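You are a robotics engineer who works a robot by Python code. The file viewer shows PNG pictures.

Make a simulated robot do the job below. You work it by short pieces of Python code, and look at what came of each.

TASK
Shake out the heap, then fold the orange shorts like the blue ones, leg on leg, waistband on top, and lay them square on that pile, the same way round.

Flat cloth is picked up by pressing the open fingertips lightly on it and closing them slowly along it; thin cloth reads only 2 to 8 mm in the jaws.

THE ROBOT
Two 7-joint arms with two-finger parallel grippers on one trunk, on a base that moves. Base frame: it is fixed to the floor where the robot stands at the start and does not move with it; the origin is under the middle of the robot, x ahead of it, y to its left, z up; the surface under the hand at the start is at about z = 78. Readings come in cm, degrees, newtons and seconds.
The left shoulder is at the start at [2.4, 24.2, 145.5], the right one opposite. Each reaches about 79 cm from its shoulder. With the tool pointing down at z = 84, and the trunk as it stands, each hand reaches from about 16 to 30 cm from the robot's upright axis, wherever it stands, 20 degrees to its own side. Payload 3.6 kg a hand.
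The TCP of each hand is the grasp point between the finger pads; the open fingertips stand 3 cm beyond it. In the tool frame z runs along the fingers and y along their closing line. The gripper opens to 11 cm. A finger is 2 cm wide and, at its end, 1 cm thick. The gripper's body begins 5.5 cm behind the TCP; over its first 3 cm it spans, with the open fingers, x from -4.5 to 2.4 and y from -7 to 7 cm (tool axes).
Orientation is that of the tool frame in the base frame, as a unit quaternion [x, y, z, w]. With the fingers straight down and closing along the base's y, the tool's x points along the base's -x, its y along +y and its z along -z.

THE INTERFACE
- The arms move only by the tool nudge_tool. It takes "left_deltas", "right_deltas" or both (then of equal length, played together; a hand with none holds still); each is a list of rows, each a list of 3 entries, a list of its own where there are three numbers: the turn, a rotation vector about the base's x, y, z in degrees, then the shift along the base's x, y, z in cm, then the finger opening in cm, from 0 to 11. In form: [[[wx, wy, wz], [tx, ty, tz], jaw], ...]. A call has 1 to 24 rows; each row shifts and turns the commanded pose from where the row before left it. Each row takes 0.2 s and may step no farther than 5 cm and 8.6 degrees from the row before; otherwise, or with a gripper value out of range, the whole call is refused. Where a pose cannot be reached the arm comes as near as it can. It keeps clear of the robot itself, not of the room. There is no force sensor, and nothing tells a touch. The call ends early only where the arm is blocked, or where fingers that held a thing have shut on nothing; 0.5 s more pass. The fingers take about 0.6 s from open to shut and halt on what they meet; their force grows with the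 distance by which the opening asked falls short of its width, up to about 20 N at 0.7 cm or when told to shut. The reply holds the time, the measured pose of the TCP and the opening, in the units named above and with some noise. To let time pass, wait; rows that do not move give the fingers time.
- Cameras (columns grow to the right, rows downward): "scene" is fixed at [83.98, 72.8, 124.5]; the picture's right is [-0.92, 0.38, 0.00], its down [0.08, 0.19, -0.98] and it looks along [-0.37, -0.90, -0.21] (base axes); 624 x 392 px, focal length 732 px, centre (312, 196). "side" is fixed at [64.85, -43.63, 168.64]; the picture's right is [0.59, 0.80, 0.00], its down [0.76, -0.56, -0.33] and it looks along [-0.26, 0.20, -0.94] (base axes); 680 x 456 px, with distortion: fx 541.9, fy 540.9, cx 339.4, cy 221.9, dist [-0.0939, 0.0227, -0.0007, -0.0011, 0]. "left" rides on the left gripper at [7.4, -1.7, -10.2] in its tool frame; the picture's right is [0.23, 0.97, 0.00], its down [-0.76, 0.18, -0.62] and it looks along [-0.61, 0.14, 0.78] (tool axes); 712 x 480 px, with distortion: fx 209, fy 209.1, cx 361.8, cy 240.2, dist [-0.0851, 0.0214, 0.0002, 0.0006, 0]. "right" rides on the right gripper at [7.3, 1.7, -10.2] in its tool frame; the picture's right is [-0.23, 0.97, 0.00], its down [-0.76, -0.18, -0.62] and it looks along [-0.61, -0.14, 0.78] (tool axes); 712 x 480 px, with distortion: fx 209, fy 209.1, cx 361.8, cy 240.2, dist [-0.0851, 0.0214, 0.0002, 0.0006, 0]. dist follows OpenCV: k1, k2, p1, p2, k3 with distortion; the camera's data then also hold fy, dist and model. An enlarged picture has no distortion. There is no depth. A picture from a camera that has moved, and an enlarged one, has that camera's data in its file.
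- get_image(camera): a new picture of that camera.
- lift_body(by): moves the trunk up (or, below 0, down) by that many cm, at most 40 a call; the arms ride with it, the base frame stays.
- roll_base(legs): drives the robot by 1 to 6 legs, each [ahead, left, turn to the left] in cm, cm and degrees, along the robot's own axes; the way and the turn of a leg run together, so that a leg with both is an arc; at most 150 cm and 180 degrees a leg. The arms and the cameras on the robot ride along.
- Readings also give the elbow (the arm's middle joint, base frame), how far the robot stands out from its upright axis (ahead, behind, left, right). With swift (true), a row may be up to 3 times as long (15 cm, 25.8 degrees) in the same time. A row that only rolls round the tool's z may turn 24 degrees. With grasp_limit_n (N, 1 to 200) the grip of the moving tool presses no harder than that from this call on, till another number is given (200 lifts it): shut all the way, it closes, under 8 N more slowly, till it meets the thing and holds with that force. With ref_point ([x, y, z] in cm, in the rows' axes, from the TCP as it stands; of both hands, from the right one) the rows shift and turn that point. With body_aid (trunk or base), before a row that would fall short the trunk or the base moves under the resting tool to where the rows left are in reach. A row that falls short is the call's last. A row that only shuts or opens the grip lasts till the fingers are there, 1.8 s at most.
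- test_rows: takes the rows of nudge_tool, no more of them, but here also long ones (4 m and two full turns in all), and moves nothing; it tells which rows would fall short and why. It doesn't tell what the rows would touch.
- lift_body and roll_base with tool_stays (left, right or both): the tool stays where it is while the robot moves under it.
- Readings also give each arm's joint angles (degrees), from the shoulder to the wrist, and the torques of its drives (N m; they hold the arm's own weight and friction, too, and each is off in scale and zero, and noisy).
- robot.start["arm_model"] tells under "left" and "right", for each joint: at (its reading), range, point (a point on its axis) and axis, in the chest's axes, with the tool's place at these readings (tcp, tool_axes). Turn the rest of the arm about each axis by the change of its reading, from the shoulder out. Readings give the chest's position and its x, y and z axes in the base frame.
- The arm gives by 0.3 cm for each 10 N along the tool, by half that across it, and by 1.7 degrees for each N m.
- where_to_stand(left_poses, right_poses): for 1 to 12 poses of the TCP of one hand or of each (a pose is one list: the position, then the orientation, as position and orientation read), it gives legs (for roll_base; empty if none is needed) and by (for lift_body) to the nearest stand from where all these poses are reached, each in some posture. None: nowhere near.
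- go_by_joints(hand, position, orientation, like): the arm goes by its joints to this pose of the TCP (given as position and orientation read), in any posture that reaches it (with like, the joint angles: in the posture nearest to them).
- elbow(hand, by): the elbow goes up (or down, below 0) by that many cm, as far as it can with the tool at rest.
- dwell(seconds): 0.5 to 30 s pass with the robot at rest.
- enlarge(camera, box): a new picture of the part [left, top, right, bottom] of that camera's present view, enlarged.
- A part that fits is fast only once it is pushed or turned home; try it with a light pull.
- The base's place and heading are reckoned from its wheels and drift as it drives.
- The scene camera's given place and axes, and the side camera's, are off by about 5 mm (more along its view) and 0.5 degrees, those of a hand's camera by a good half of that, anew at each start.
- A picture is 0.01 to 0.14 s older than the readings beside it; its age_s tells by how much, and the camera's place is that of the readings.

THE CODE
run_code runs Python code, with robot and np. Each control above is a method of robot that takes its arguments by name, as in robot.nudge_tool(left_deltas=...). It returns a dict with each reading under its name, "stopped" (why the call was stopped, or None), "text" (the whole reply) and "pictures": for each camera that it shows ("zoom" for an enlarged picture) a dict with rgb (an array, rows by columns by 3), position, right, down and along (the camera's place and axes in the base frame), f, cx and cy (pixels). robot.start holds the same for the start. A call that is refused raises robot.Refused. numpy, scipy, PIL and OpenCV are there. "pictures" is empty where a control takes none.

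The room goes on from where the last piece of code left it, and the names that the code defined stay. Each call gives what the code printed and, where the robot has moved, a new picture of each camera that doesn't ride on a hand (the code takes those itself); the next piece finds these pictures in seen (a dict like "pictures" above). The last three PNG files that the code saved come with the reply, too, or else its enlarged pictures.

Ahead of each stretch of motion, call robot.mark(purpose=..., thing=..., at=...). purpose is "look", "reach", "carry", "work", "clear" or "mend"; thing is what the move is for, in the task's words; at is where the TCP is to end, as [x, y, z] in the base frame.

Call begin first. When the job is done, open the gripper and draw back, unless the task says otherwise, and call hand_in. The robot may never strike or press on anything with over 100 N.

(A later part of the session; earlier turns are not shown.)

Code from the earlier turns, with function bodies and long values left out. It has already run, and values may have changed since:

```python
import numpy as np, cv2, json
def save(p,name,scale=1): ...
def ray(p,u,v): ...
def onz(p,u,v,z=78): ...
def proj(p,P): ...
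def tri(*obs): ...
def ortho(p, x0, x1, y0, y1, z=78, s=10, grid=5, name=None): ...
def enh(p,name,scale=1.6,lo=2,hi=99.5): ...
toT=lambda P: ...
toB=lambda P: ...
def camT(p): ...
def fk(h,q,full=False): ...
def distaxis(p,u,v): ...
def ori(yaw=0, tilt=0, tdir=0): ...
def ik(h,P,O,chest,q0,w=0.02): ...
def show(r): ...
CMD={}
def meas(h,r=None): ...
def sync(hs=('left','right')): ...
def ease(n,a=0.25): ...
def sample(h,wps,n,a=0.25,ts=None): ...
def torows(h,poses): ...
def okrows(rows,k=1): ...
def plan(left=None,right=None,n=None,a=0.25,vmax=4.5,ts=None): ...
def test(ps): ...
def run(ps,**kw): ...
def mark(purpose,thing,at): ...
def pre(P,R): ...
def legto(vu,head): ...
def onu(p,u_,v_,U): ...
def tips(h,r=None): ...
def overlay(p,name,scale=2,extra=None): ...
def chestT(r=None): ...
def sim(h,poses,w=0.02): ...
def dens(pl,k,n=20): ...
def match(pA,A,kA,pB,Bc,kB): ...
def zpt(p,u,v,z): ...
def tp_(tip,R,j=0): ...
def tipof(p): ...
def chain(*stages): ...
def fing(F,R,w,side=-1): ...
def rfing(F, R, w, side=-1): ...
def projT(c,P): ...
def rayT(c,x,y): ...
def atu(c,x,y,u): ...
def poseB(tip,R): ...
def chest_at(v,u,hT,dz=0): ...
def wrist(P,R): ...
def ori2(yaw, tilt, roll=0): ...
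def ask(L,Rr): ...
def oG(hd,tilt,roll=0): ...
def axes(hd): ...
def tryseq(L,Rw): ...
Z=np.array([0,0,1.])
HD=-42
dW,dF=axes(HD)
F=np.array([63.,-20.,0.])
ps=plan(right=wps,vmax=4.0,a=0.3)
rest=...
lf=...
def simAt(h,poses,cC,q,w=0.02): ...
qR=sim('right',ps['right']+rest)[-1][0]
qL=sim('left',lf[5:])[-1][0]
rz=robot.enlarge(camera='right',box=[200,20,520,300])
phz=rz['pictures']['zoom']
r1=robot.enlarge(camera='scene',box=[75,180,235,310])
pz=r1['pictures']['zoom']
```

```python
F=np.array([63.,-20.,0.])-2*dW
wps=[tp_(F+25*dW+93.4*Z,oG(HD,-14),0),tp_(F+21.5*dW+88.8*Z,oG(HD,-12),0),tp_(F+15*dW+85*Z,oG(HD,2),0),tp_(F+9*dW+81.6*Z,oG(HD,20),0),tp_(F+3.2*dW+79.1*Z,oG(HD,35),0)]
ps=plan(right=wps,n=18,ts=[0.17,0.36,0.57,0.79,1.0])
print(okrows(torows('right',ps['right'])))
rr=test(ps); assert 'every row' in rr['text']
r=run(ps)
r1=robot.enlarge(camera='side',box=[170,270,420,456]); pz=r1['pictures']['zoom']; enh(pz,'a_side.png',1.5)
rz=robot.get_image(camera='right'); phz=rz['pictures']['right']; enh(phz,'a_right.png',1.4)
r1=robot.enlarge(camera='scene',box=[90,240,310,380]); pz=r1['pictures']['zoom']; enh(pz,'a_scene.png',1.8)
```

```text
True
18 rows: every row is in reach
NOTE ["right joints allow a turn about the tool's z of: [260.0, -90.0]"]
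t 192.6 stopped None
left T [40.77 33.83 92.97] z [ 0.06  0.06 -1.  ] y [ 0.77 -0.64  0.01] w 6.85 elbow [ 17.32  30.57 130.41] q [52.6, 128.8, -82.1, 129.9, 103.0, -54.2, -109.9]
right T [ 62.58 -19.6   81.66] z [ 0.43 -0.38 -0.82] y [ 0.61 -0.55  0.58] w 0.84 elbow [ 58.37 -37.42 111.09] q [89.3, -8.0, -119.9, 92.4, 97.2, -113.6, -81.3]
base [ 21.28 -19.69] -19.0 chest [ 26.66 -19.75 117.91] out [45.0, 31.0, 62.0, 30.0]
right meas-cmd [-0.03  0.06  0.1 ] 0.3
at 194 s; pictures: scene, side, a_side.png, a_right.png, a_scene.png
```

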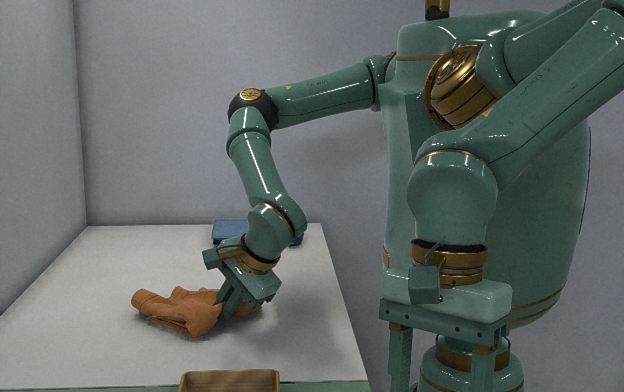

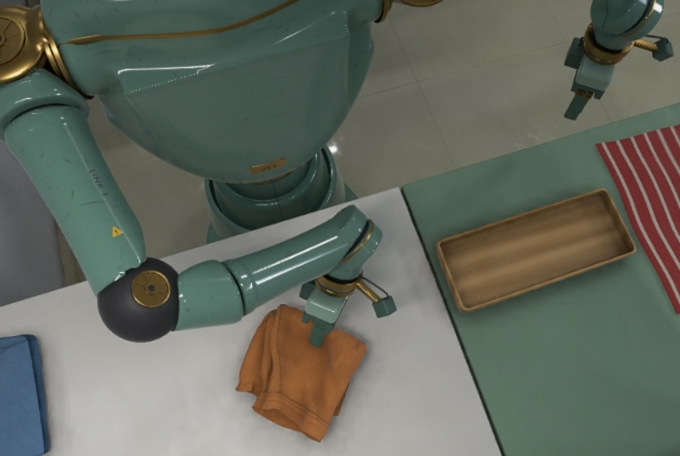

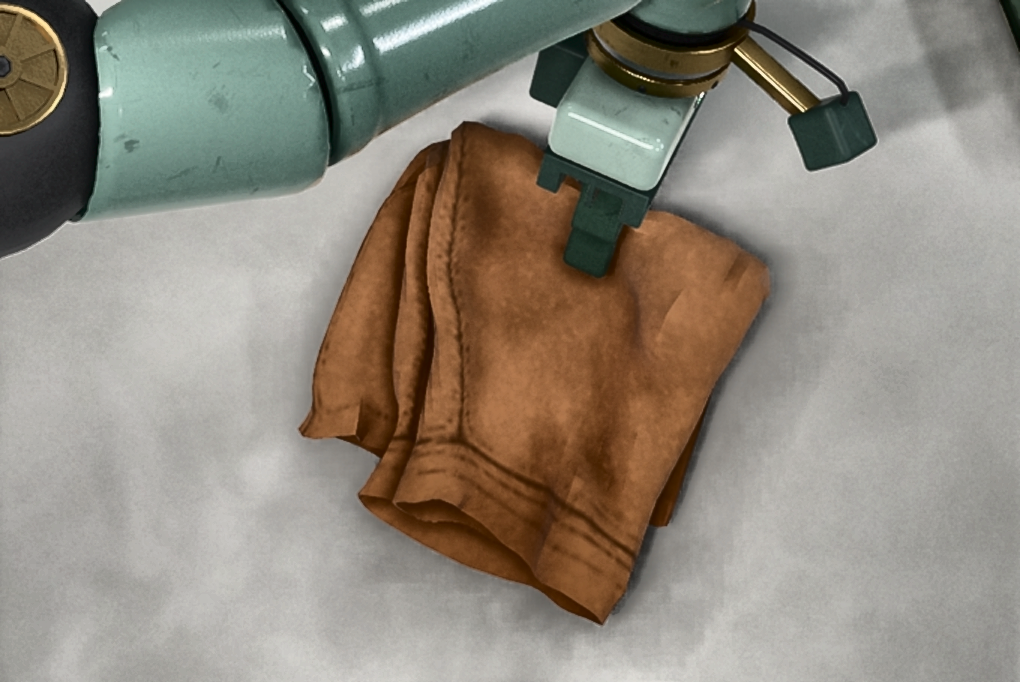

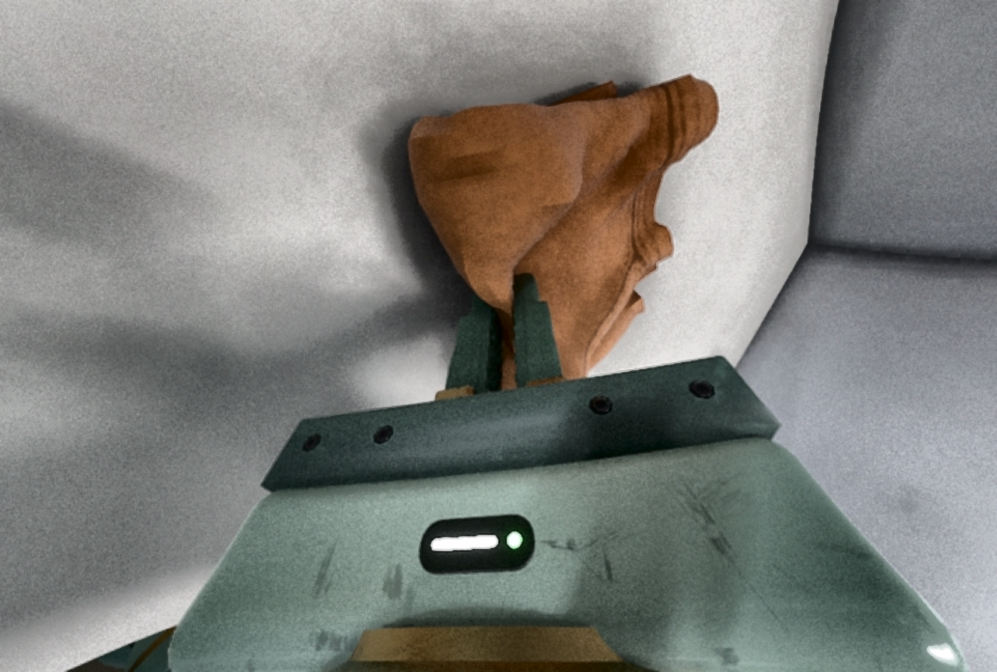

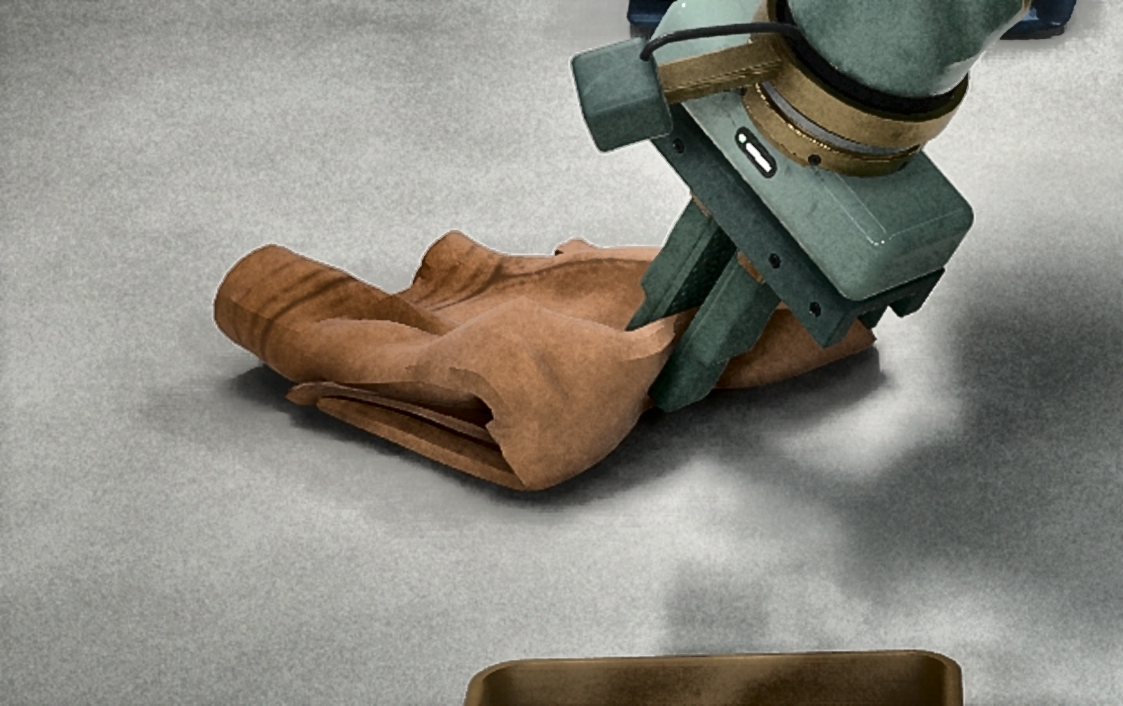

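```python
r1=robot.get_image(camera='side'); pS=r1['pictures']['side']
r1=robot.enlarge(camera='side',box=[210,280,400,456]); pz=r1['pictures']['zoom']
im=ortho(camT(pz),48,88,-44,-4,z=80,s=22,grid=2,name='o.png')
print(np.round(tips('right').mean(1),2))
```

```text
[[ 63.31 -20.24  78.68]
 [ 64.43 -21.25  79.74]]
at 194 s; pictures: o.png
```

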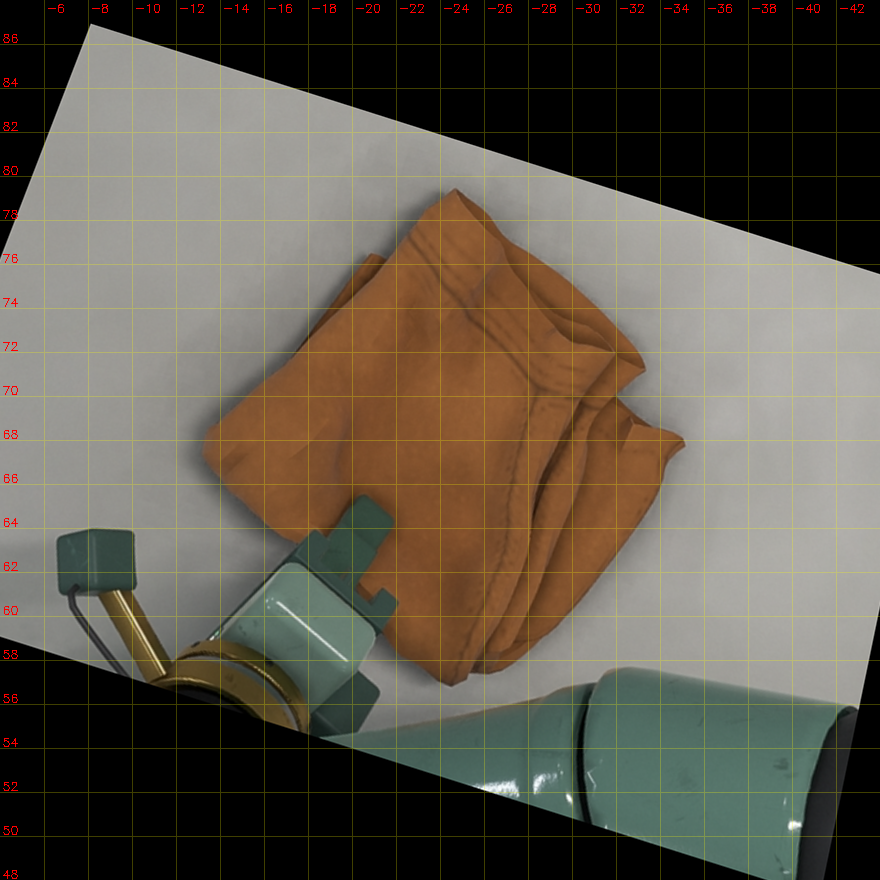

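```python
RRo=oG(HD,35,13); RLo=oG(HD,35,-18)
tl=0.0
Rw=[fing(F-2.0*dW+78.7*Z,oG(HD,35,0),7),fing(F-3.0*dW-2.5*dF+79.7*Z,oG(HD,35,6),7),fing(F-3.0*dW-5.6*dF+79.9*Z,RRo,7)]
Lw=[tp_((49,21,91),oG(HD,8,-6),7),tp_((57.5,5,88.5),oG(HD,22,-12),7),fing(F-4.5*dW+8*dF+82.5*Z,RLo,7)]
ps=plan(left=Lw,right=Rw,n=16,ts=[0.38,0.68,1.0])
print([okrows(torows(h,ps[h])) for h in ps])
rr=test(ps); assert 'every row' in rr['text']
robot.mark(purpose='reach',thing='orange shorts: both ends of the fold',at=[float(x) for x in toB(Rw[-1][0])])
r=run(ps)
r1=robot.enlarge(camera='side',box=[210,280,400,456]); pz=r1['pictures']['zoom']
im=ortho(camT(pz),48,88,-44,-4,z=80,s=22,grid=2,name='o.png')
rz=robot.get_image(camera='right'); phR=rz['pictures']['right']; enh(phR,'a_right.png',1.4)
rz=robot.get_image(camera='left'); phL=rz['pictures']['left']; enh(phL,'a_left.png',1.4)
```

```text
[True, True]
16 rows: every row is in reach
NOTE ["left joints allow a turn about the tool's z of: [110.0, -230.0]", "right joints allow a turn about the tool's z of: [230.0, -110.0]"]
t 197.6 stopped None
left T [65.03 -9.82 86.87] z [ 0.2  -0.59 -0.78] y [ 0.61 -0.55  0.57] w 6.85 elbow [ 44.65  25.21 100.32] q [47.5, 46.6, -58.7, 117.5, 83.5, -68.1, -61.1]
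right T [ 56.21 -21.58  84.35] z [ 0.55 -0.22 -0.8 ] y [ 0.61 -0.55  0.57] w 6.94 elbow [ 59.13 -38.42 114.18] q [95.7, -6.2, -124.4, 116.9, 91.5, -116.1, -60.4]
base [ 21.28 -19.69] -19.0 chest [ 26.72 -19.8  117.81] out [48.0, 31.0, 53.0, 30.0]
left meas-cmd [-0.03  0.02  0.03] 0.1
right meas-cmd [0.24 0.54 0.05] 1.2
at 198 s; pictures: scene, side, o.png, a_right.png, a_left.png
```

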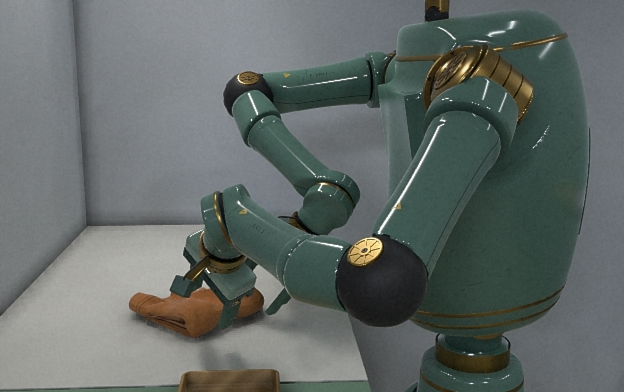

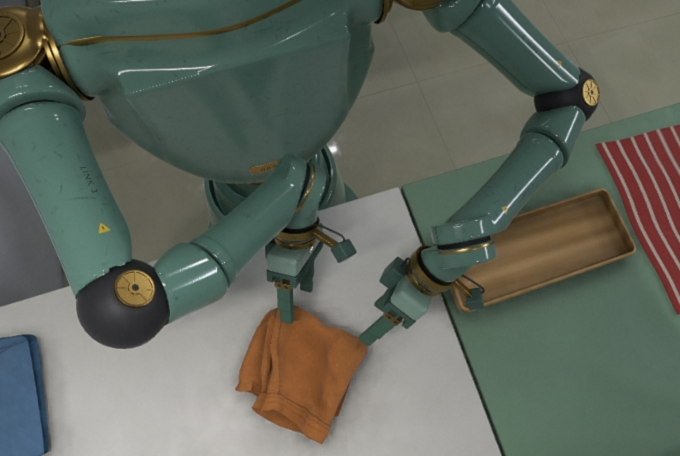

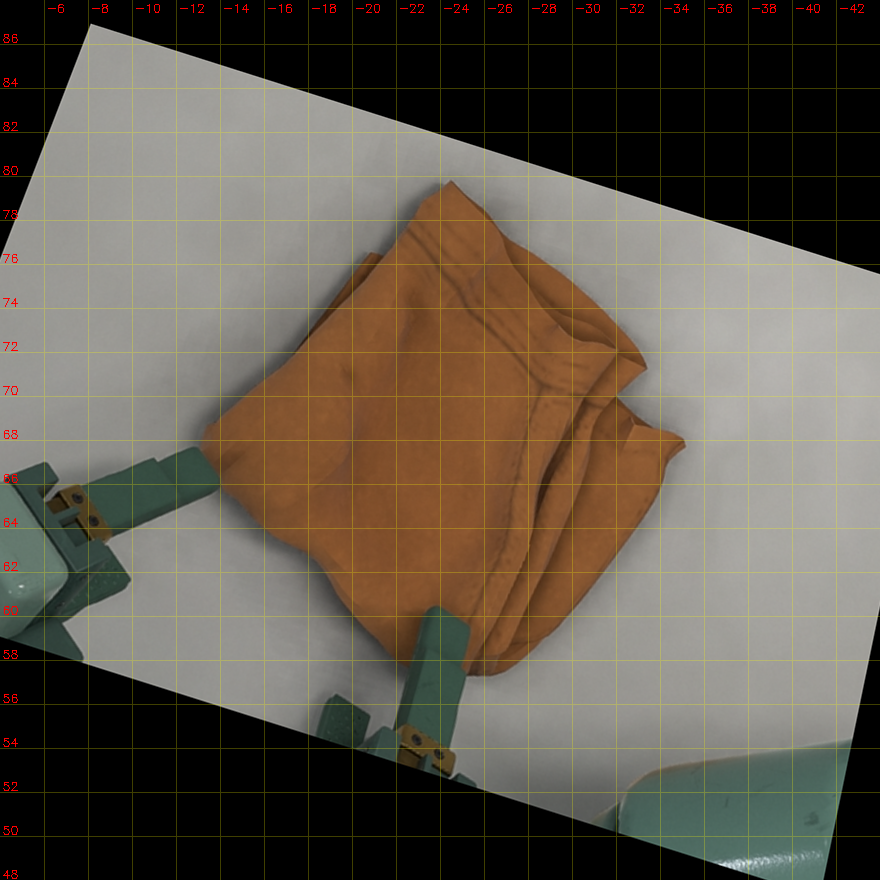

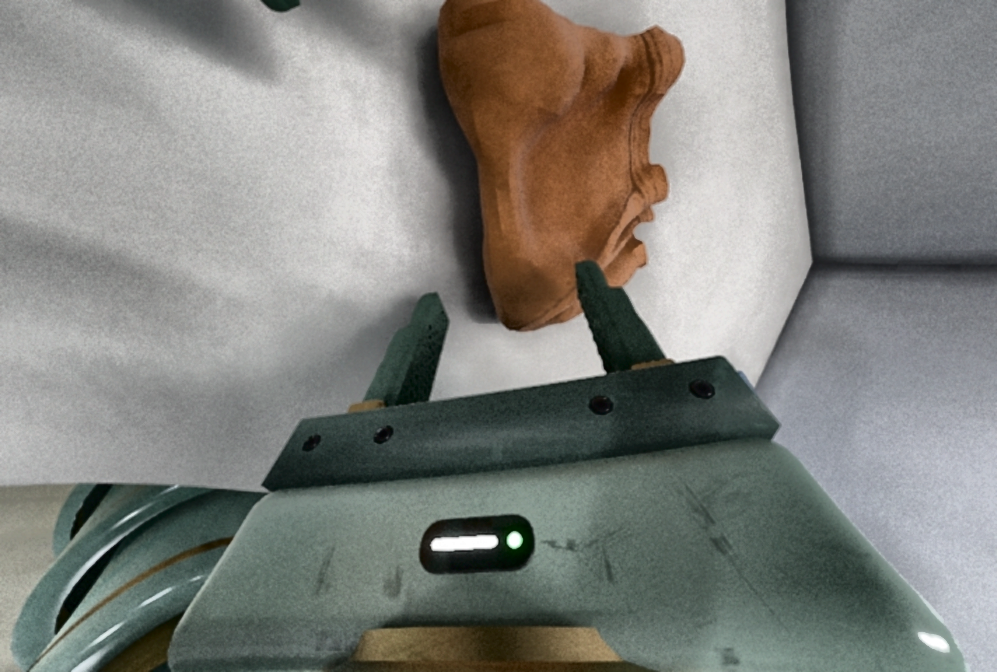

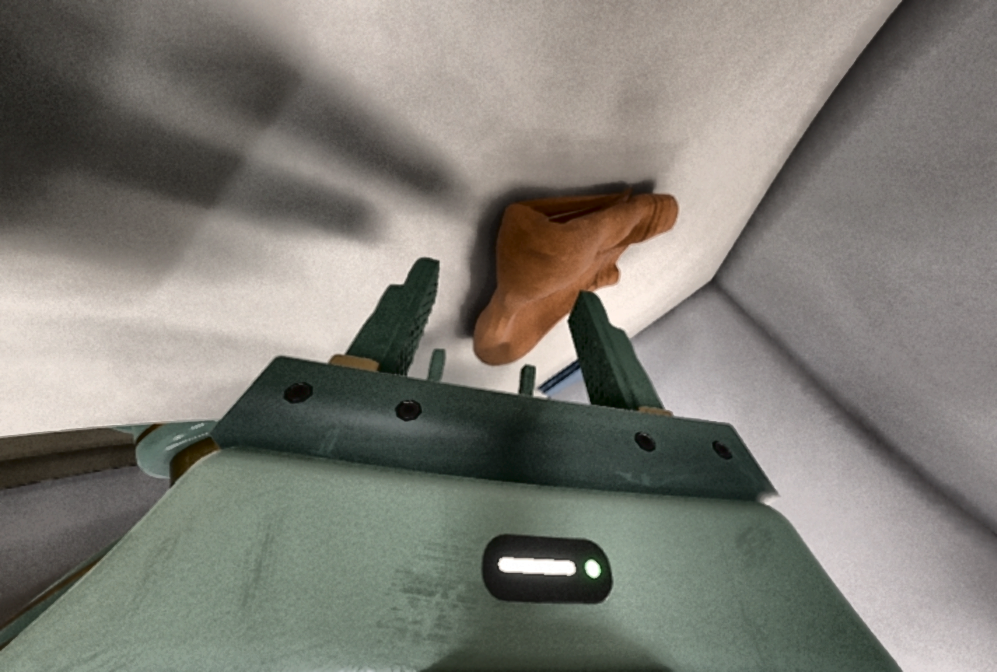

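```python
r1=robot.enlarge(camera='scene',box=[115,260,295,360]); pzS=r1['pictures']['zoom']; enh(pzS,'a_scene.png',2.0)
rz=robot.enlarge(camera='left',box=[310,110,510,280]); pzL=rz['pictures']['zoom']; enh(pzL,'a_left.png',1.4)
rz=robot.enlarge(camera='right',box=[270,0,520,260]); pzR=rz['pictures']['zoom']; enh(pzR,'a_right.png',1.4)
print(np.round(tips('right').mean(1),2),np.round(tips('left').mean(1),2))
```

```text
[[ 55.46 -20.07  79.67]
 [ 60.29 -24.43  84.22]] [[ 63.24  -9.45  82.28]
 [ 68.01 -13.75  86.79]]
at 198 s; pictures: a_scene.png, a_left.png, a_right.png
```

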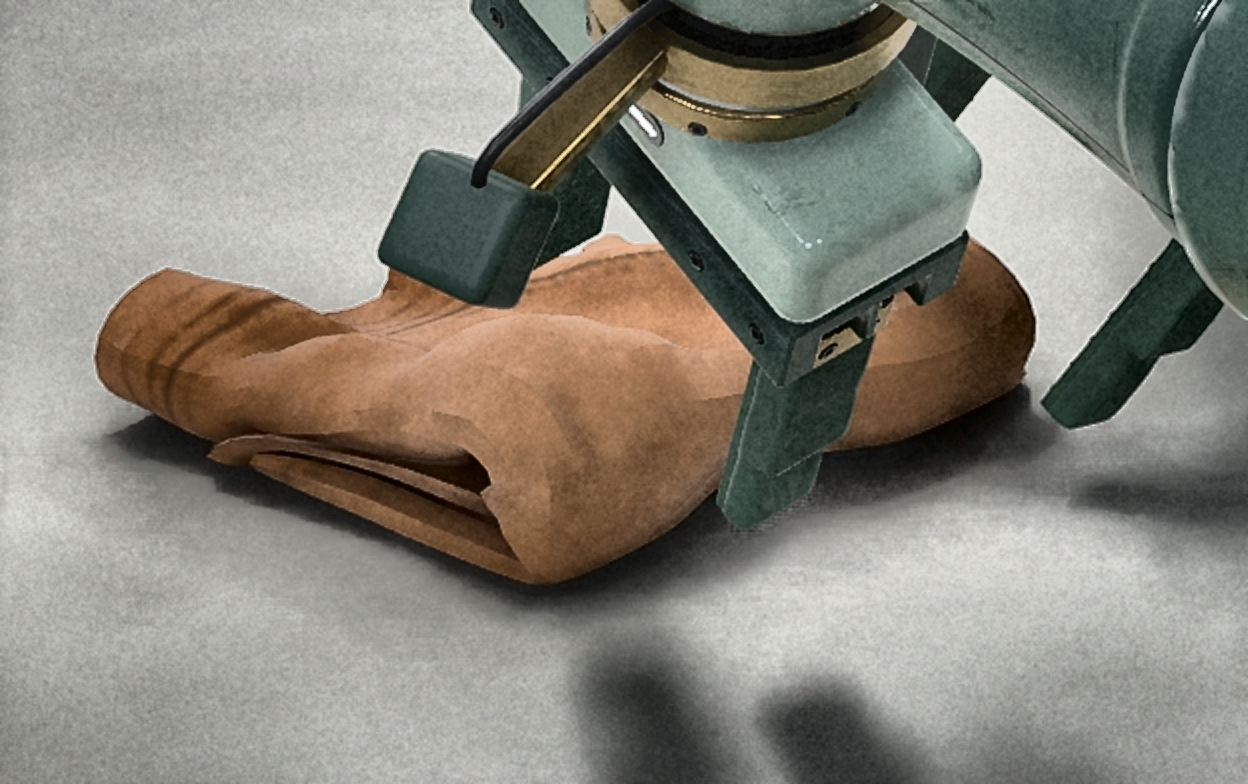

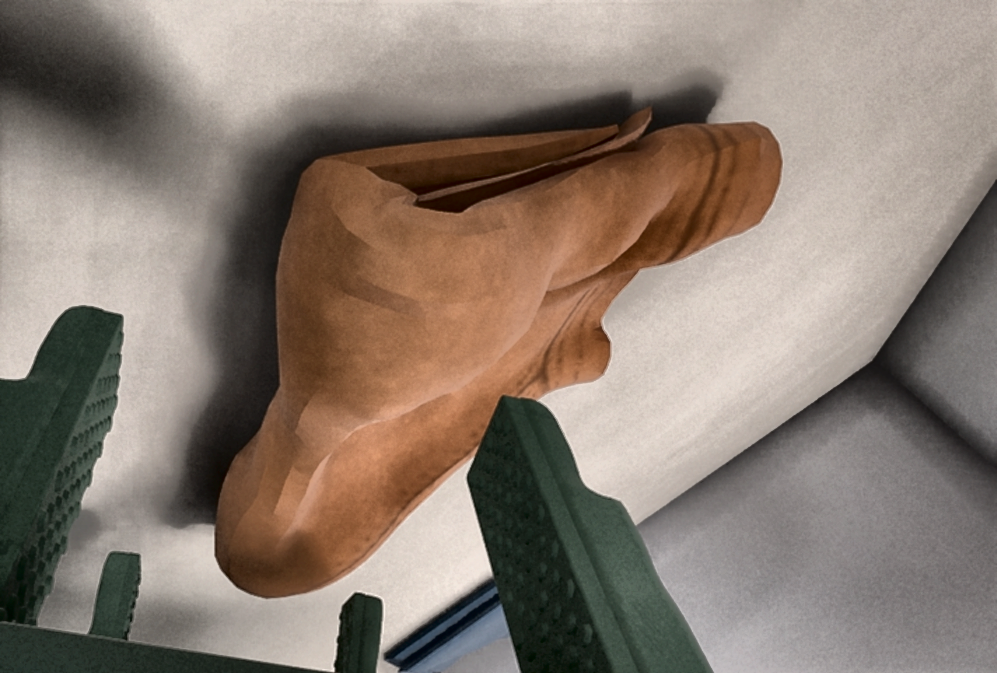

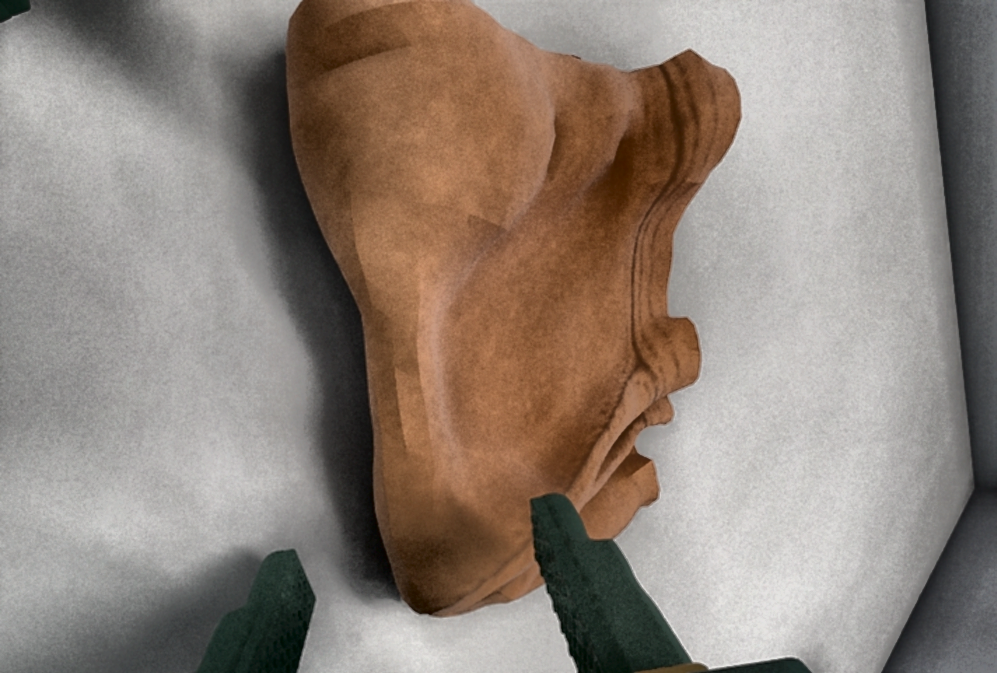

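```python
zR,zL=78.6,79.1
dR_,dL_=-5.8,6.1
A={'right':[fing(F-1.7*dW+dR_*dF+zR*Z,RRo,7)],'left':[fing(F-2.3*dW+6.5*dF+80.3*Z,RLo,7),fing(F-1.7*dW+dL_*dF+zL*Z,RLo,7)],'n':5}
B={'right':[fing(F+3.1*dW+dR_*dF+zR*Z,RRo,1.2)],'left':[fing(F+3.1*dW+dL_*dF+zL*Z,RLo,1.2)],'n':6,'a':0.0}
C={'right':[fing(F+3.35*dW+dR_*dF+(zR+0.1)*Z,RRo,0)],'left':[fing(F+3.35*dW+dL_*dF+(zL+0.1)*Z,RLo,0)],'n':3,'a':0.0}
ps,parts=chain(A,B,C)
rr=test(ps); assert 'every row' in rr['text']
r=run(ps)
r1=robot.enlarge(camera='side',box=[210,280,400,456]); pz=r1['pictures']['zoom']
im=ortho(camT(pz),48,88,-44,-4,z=80,s=22,grid=2,name='o.png')
rz=robot.enlarge(camera='left',box=[270,90,520,290]); pzL=rz['pictures']['zoom']; enh(pzL,'a_left.png',1.4)
rz=robot.enlarge(camera='right',box=[240,20,520,290]); pzR=rz['pictures']['zoom']; enh(pzR,'a_right.png',1.4)
```

```text
14 rows: every row is in reach
NOTE ["left joints allow a turn about the tool's z of: [110.0, -250.0]", "right joints allow a turn about the tool's z of: [320.0, -110.0]"]
t 201.3 stopped None
left T [ 67.64 -14.76  81.96] z [ 0.2  -0.6  -0.78] y [ 0.6  -0.55  0.58] w 0.87 elbow [46.68 19.87 97.  ] q [46.9, 34.8, -61.9, 104.3, 77.2, -65.0, -65.4]
right T [ 58.74 -24.26  81.39] z [ 0.56 -0.22 -0.8 ] y [ 0.61 -0.55  0.58] w 1.12 elbow [ 59.25 -41.85 112.1 ] q [92.3, -0.1, -127.8, 114.8, 81.1, -111.2, -66.9]
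base [ 21.28 -19.69] -19.0 chest [ 26.66 -19.79 117.82] out [51.0, 31.0, 47.0, 31.0]
left meas-cmd [-0.05  0.01  0.24] 0.4
right meas-cmd [0.11 0.51 0.11] 0.6
at 201 s; pictures: scene, side, o.png, a_left.png, a_right.png
```

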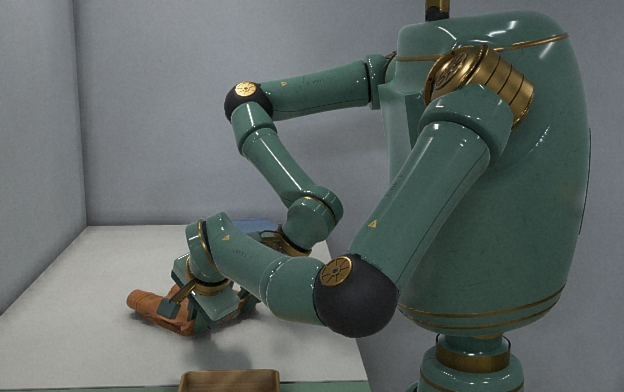

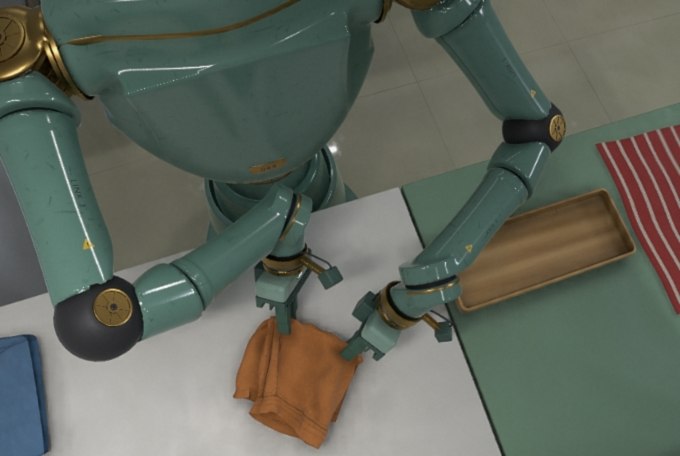

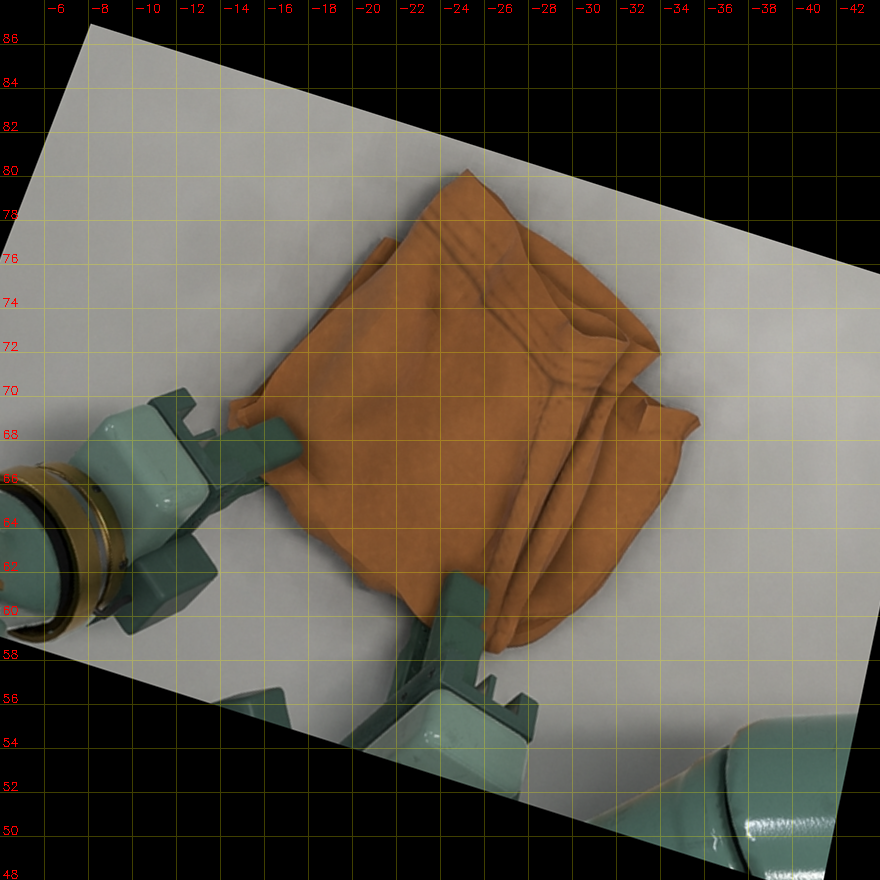

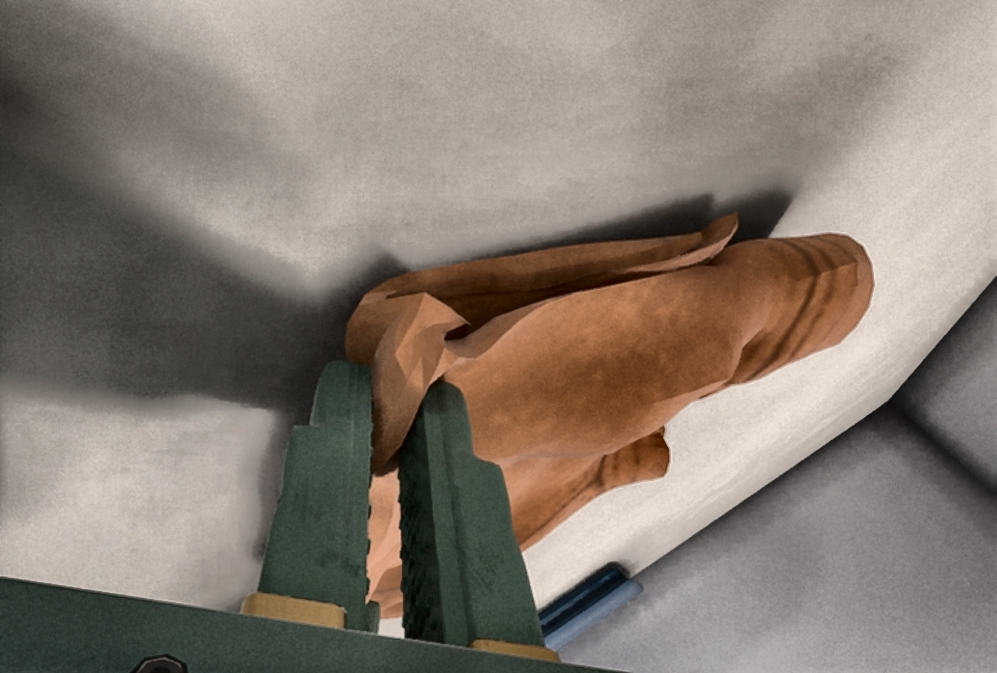

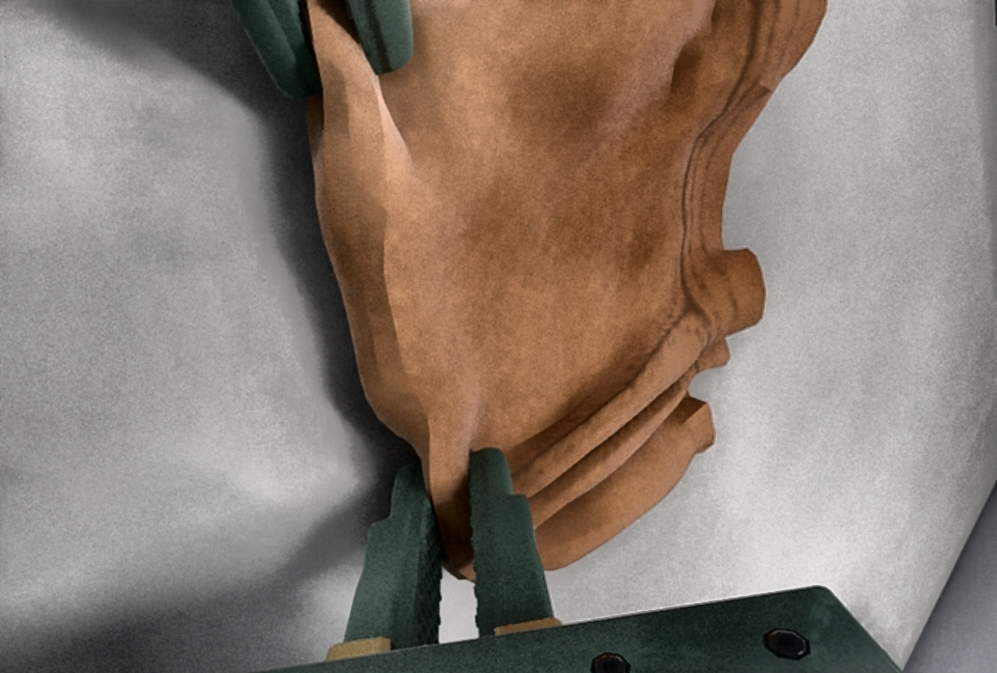

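```python
def pair(c,hd,tilt,sp=11.9):
    w,f=axes(hd); c=np.array(c,float)
    return tp_(c+f*sp/2,oG(hd,tilt,-18),0), tp_(c-f*sp/2,oG(hd,tilt,13),0)
def pairs(lst):
    P=[pair(*a) for a in lst]; return dict(left=[p[0] for p in P],right=[p[1] for p in P])
print(np.round(tipof(CMD['left']),2),np.round(tipof(CMD['right']),2))
cc=(tipof(CMD['left'])+tipof(CMD['right']))/2; print(cc)
mark('carry','orange shorts onto the blue pile',(53.5,-70,84))
ps=plan(**pairs([(cc+2*dW+4*Z,HD,32,11.9),(cc+7*dW+11.5*Z,HD+1,24,12.0),((75.5,-20.5,99),-36,15,12.2)]),n=12,a=0.35)
print([okrows(torows(h,ps[h])) for h in ps])
rr=test(ps); assert 'every row' in rr['text']
r=run(ps)
r1=robot.enlarge(camera='scene',box=[20,150,260,320]); pzS=r1['pictures']['zoom']; enh(pzS,'a_scene.png',1.8)
rz=robot.enlarge(camera='left',box=[240,60,520,300]); pzL=rz['pictures']['zoom']; enh(pzL,'a_left.png',1.4)
rz=robot.enlarge(camera='right',box=[240,20,520,290]); pzR=rz['pictures']['zoom']; enh(pzR,'a_right.png',1.4)
```

```text
[ 68.28 -16.55  79.39] [ 60.32 -25.39  78.89]
[ 64.3  -20.97  79.14]
[True, True]
12 rows: every row is in reach
NOTE ["left joints allow a turn about the tool's z of: [140.0, -250.0]", "right joints allow a turn about the tool's z of: [320.0, -50.0]"]
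t 204.1 stopped None
left T [ 79.07 -14.38 101.72] z [ 0.02 -0.4  -0.92] y [ 0.78 -0.56  0.26] w 0.74 elbow [ 58.54  12.75 112.11] q [86.3, 20.8, -65.3, 75.3, 120.1, -105.4, -43.4]
right T [ 71.14 -25.02 101.82] z [ 0.33  0.02 -0.94] y [ 0.78 -0.57  0.26] w 0.99 elbow [ 57.75 -53.17 123.9 ] q [112.2, 21.9, -101.2, 106.0, 108.3, -92.4, -122.7]
base [ 21.28 -19.69] -19.0 chest [ 26.74 -19.83 117.81] out [64.0, 31.0, 41.0, 39.0]
left meas-cmd [ 0.04 -0.   -0.04] 0.3
right meas-cmd [ 0.23  0.52 -0.  ] 0.7
at 205 s; pictures: scene, side, a_scene.png, a_left.png, a_right.png
```

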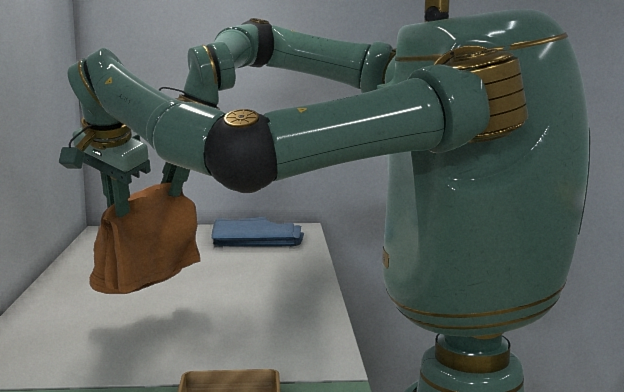

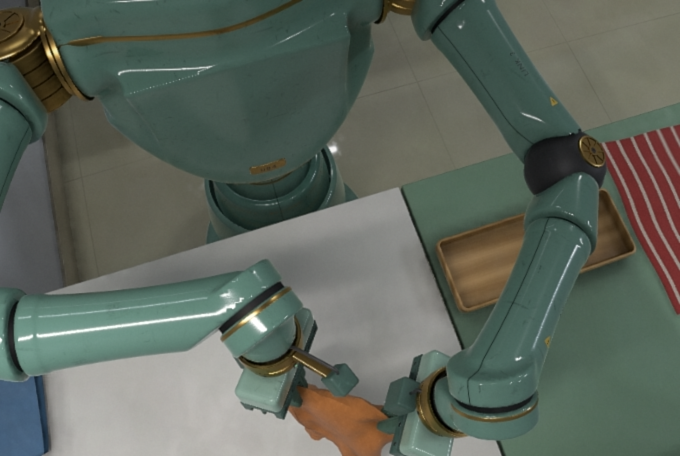

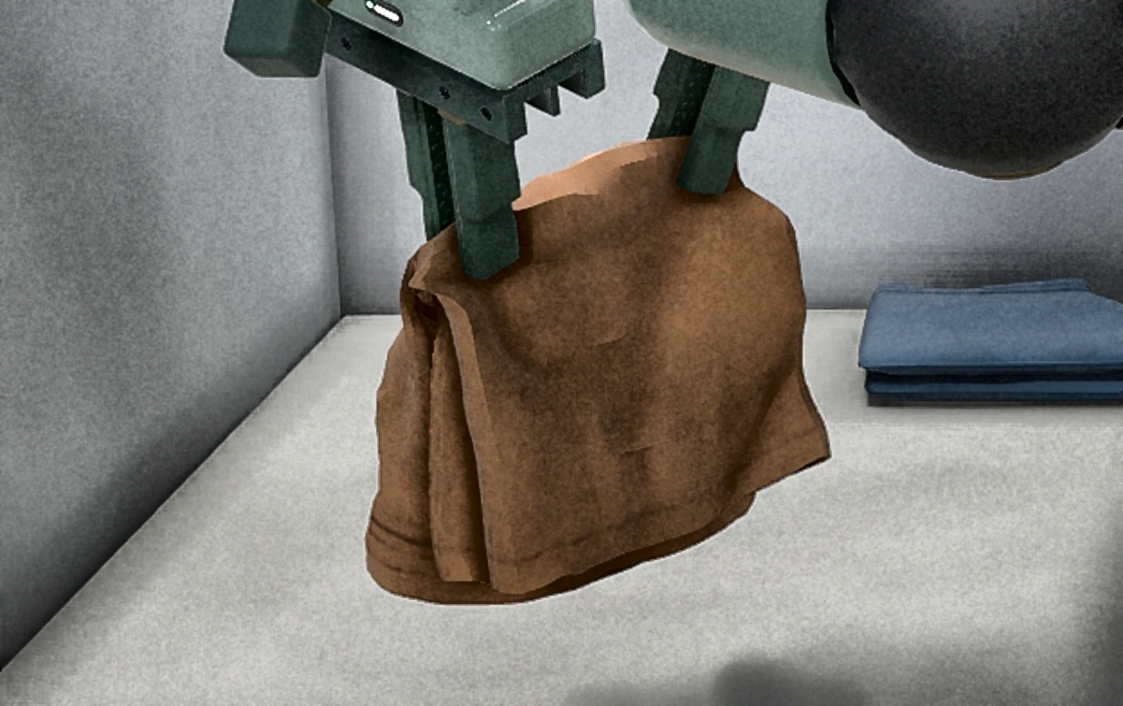

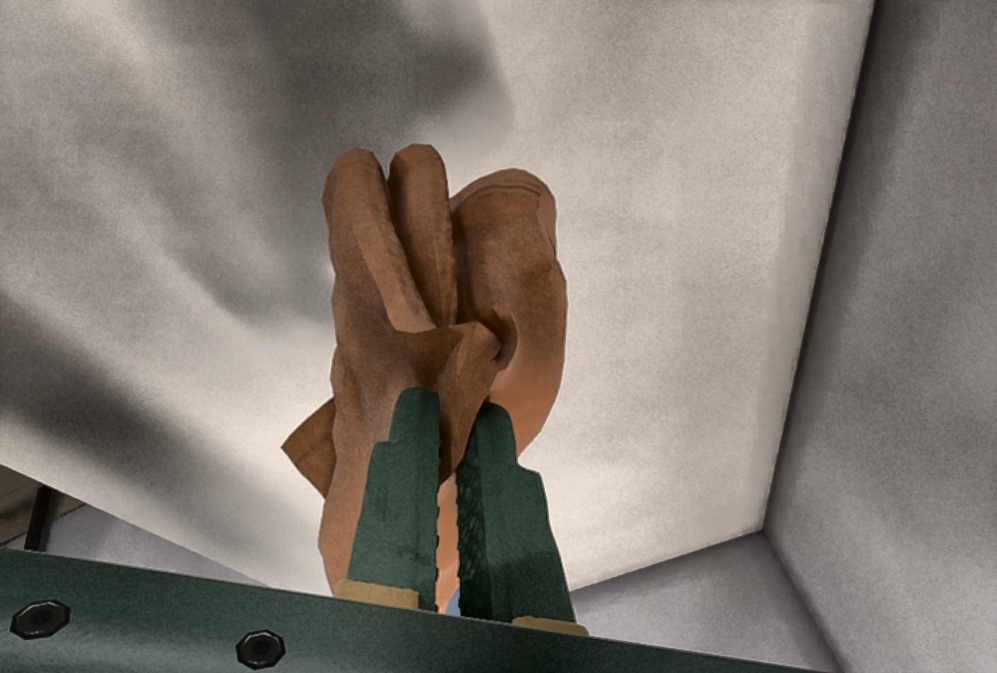

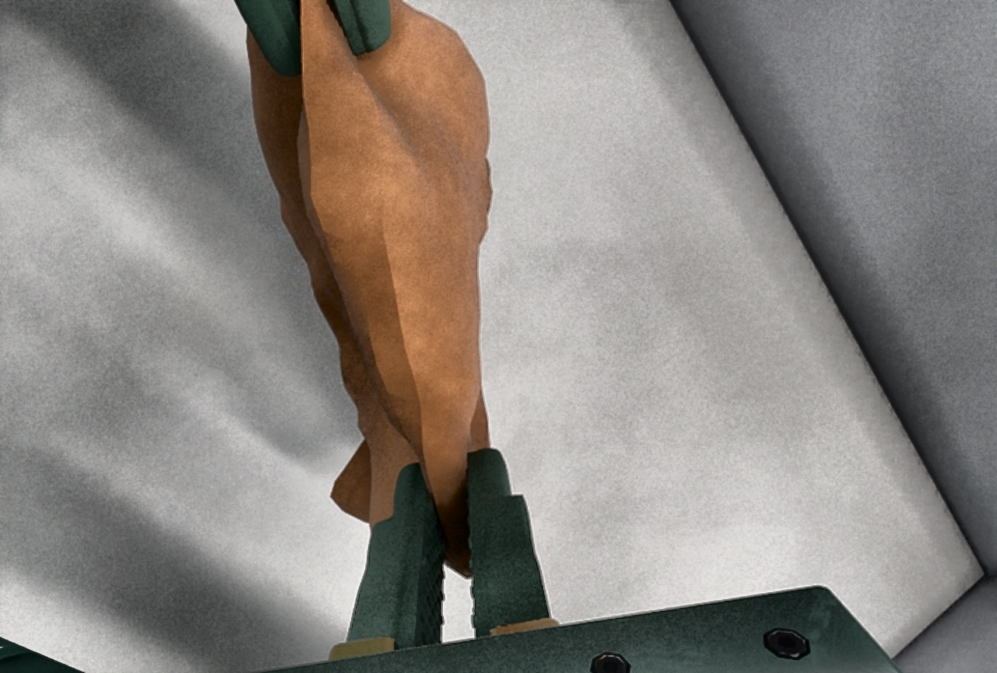

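```python
cS,cL,cR=camT(pzS),camT(pzL),camT(pzR)
w_,f_=axes(-36)
tl_,tr_=tips('left').mean((0,1)),tips('right').mean((0,1)); cm=(tl_+tr_)/2
print(tl_,tr_,np.linalg.norm(tl_-tr_))
def rel(X): d=np.array(X)-cm; return np.round([d@w_,d@f_,d[2]],1)
def t2(*obs):
    A_=np.zeros((3,3));b_=np.zeros(3);rs=[]
    for c,x,y in obs:
        o,d=rayT(c,x,y);d=d/np.linalg.norm(d);M_=np.eye(3)-np.outer(d,d);A_+=M_;b_+=M_@o;rs.append((o,M_))
    X=np.linalg.solve(A_,b_);return X,round(float(max(np.linalg.norm(M_@(X-o)) for o,M_ in rs)),2)
for nm,obs in [('left lower tip',[(cS,490/1.8,275/1.8),(cL,415/1.4,390/1.4)]),
  ('hem far low',[(cS,497/1.8,590/1.8),(cL,355/1.4,150/1.4)]),('hem far up',[(cS,447/1.8,582/1.8),(cL,418/1.4,145/1.4)]),
  ('waist far',[(cS,385/1.8,592/1.8),(cL,515/1.4,170/1.4)]),
  ('hem near',[(cS,829/1.8,457/1.8),(cL,281/1.4,446/1.4),(cR,330/1.4,495/1.4)]),
  ('fold far',[(cS,412/1.8,283/1.8),(cL,482/1.4,325/1.4)])]:
    X,e=t2(*obs); print(nm,rel(X),e)
```

```text
[ 79.13 -15.58  98.97] [ 72.13 -24.95  98.99] 11.69326317229229
left lower tip [-0.8  5.7 -1.2] 0.16
hem far low [ -1.2   6.4 -13.1] 0.01
hem far up [  1.1   6.9 -13.1] 0.07
waist far [  6.    5.7 -14.8] 0.09
hem near [ -4.8  -8.3 -10.9] 0.45
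fold far [ 0.5  8.2 -1.1] 0.1
at 205 s; pictures: none, as the robot has not moved
```

```python
leg=legto((21,-28),-76); print(leg)
r=robot.roll_base(legs=[leg]); print(r['stopped']); show(r); 
bad=[l for l in r['text'].split('\n') if not any(l.startswith(k) for k in ('time_s','left_','right_','trunk travel','robot x','stands out','chest ','at '))]; print(bad)
sync()
r1=robot.enlarge(camera='scene',box=[170,110,370,270]); pzS=r1['pictures']['zoom']; enh(pzS,'a_scene.png',1.8)
rz=robot.get_image(camera='left'); phL=rz['pictures']['left']; enh(phL,'a_left.png',1.4)
rz=robot.get_image(camera='right'); phR=rz['pictures']['right']; enh(phR,'a_right.png',1.4)
print(tips('left').mean((0,1)),tips('right').mean((0,1)))
```

```text
[3.887932735012045, -7.750551546475465, -57.00000000000001]
None
t 209.1 stopped None
left T [ 55.94 -74.55 101.73] z [-0.33 -0.22 -0.92] y [-0.07 -0.96  0.26] w 0.71 elbow [ 68.25 -42.79 112.19] q [86.4, 20.9, -65.3, 75.5, 120.1, -105.4, -43.2]
right T [ 42.69 -73.42 101.77] z [ 0.19 -0.27 -0.94] y [-0.07 -0.96  0.26] w 0.74 elbow [ 11.74 -76.85 123.81] q [112.2, 21.9, -101.2, 106.0, 108.2, -92.3, -122.7]
base [ 20.56 -28.17] -77.5 chest [ 23.83 -32.93 117.8 ] out [64.0, 32.0, 41.0, 39.0]
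[]
[ 54.96 -75.22  98.97] [ 43.27 -74.23  98.94]
at 209 s; pictures: scene, side, a_scene.png, a_left.png, a_right.png
```

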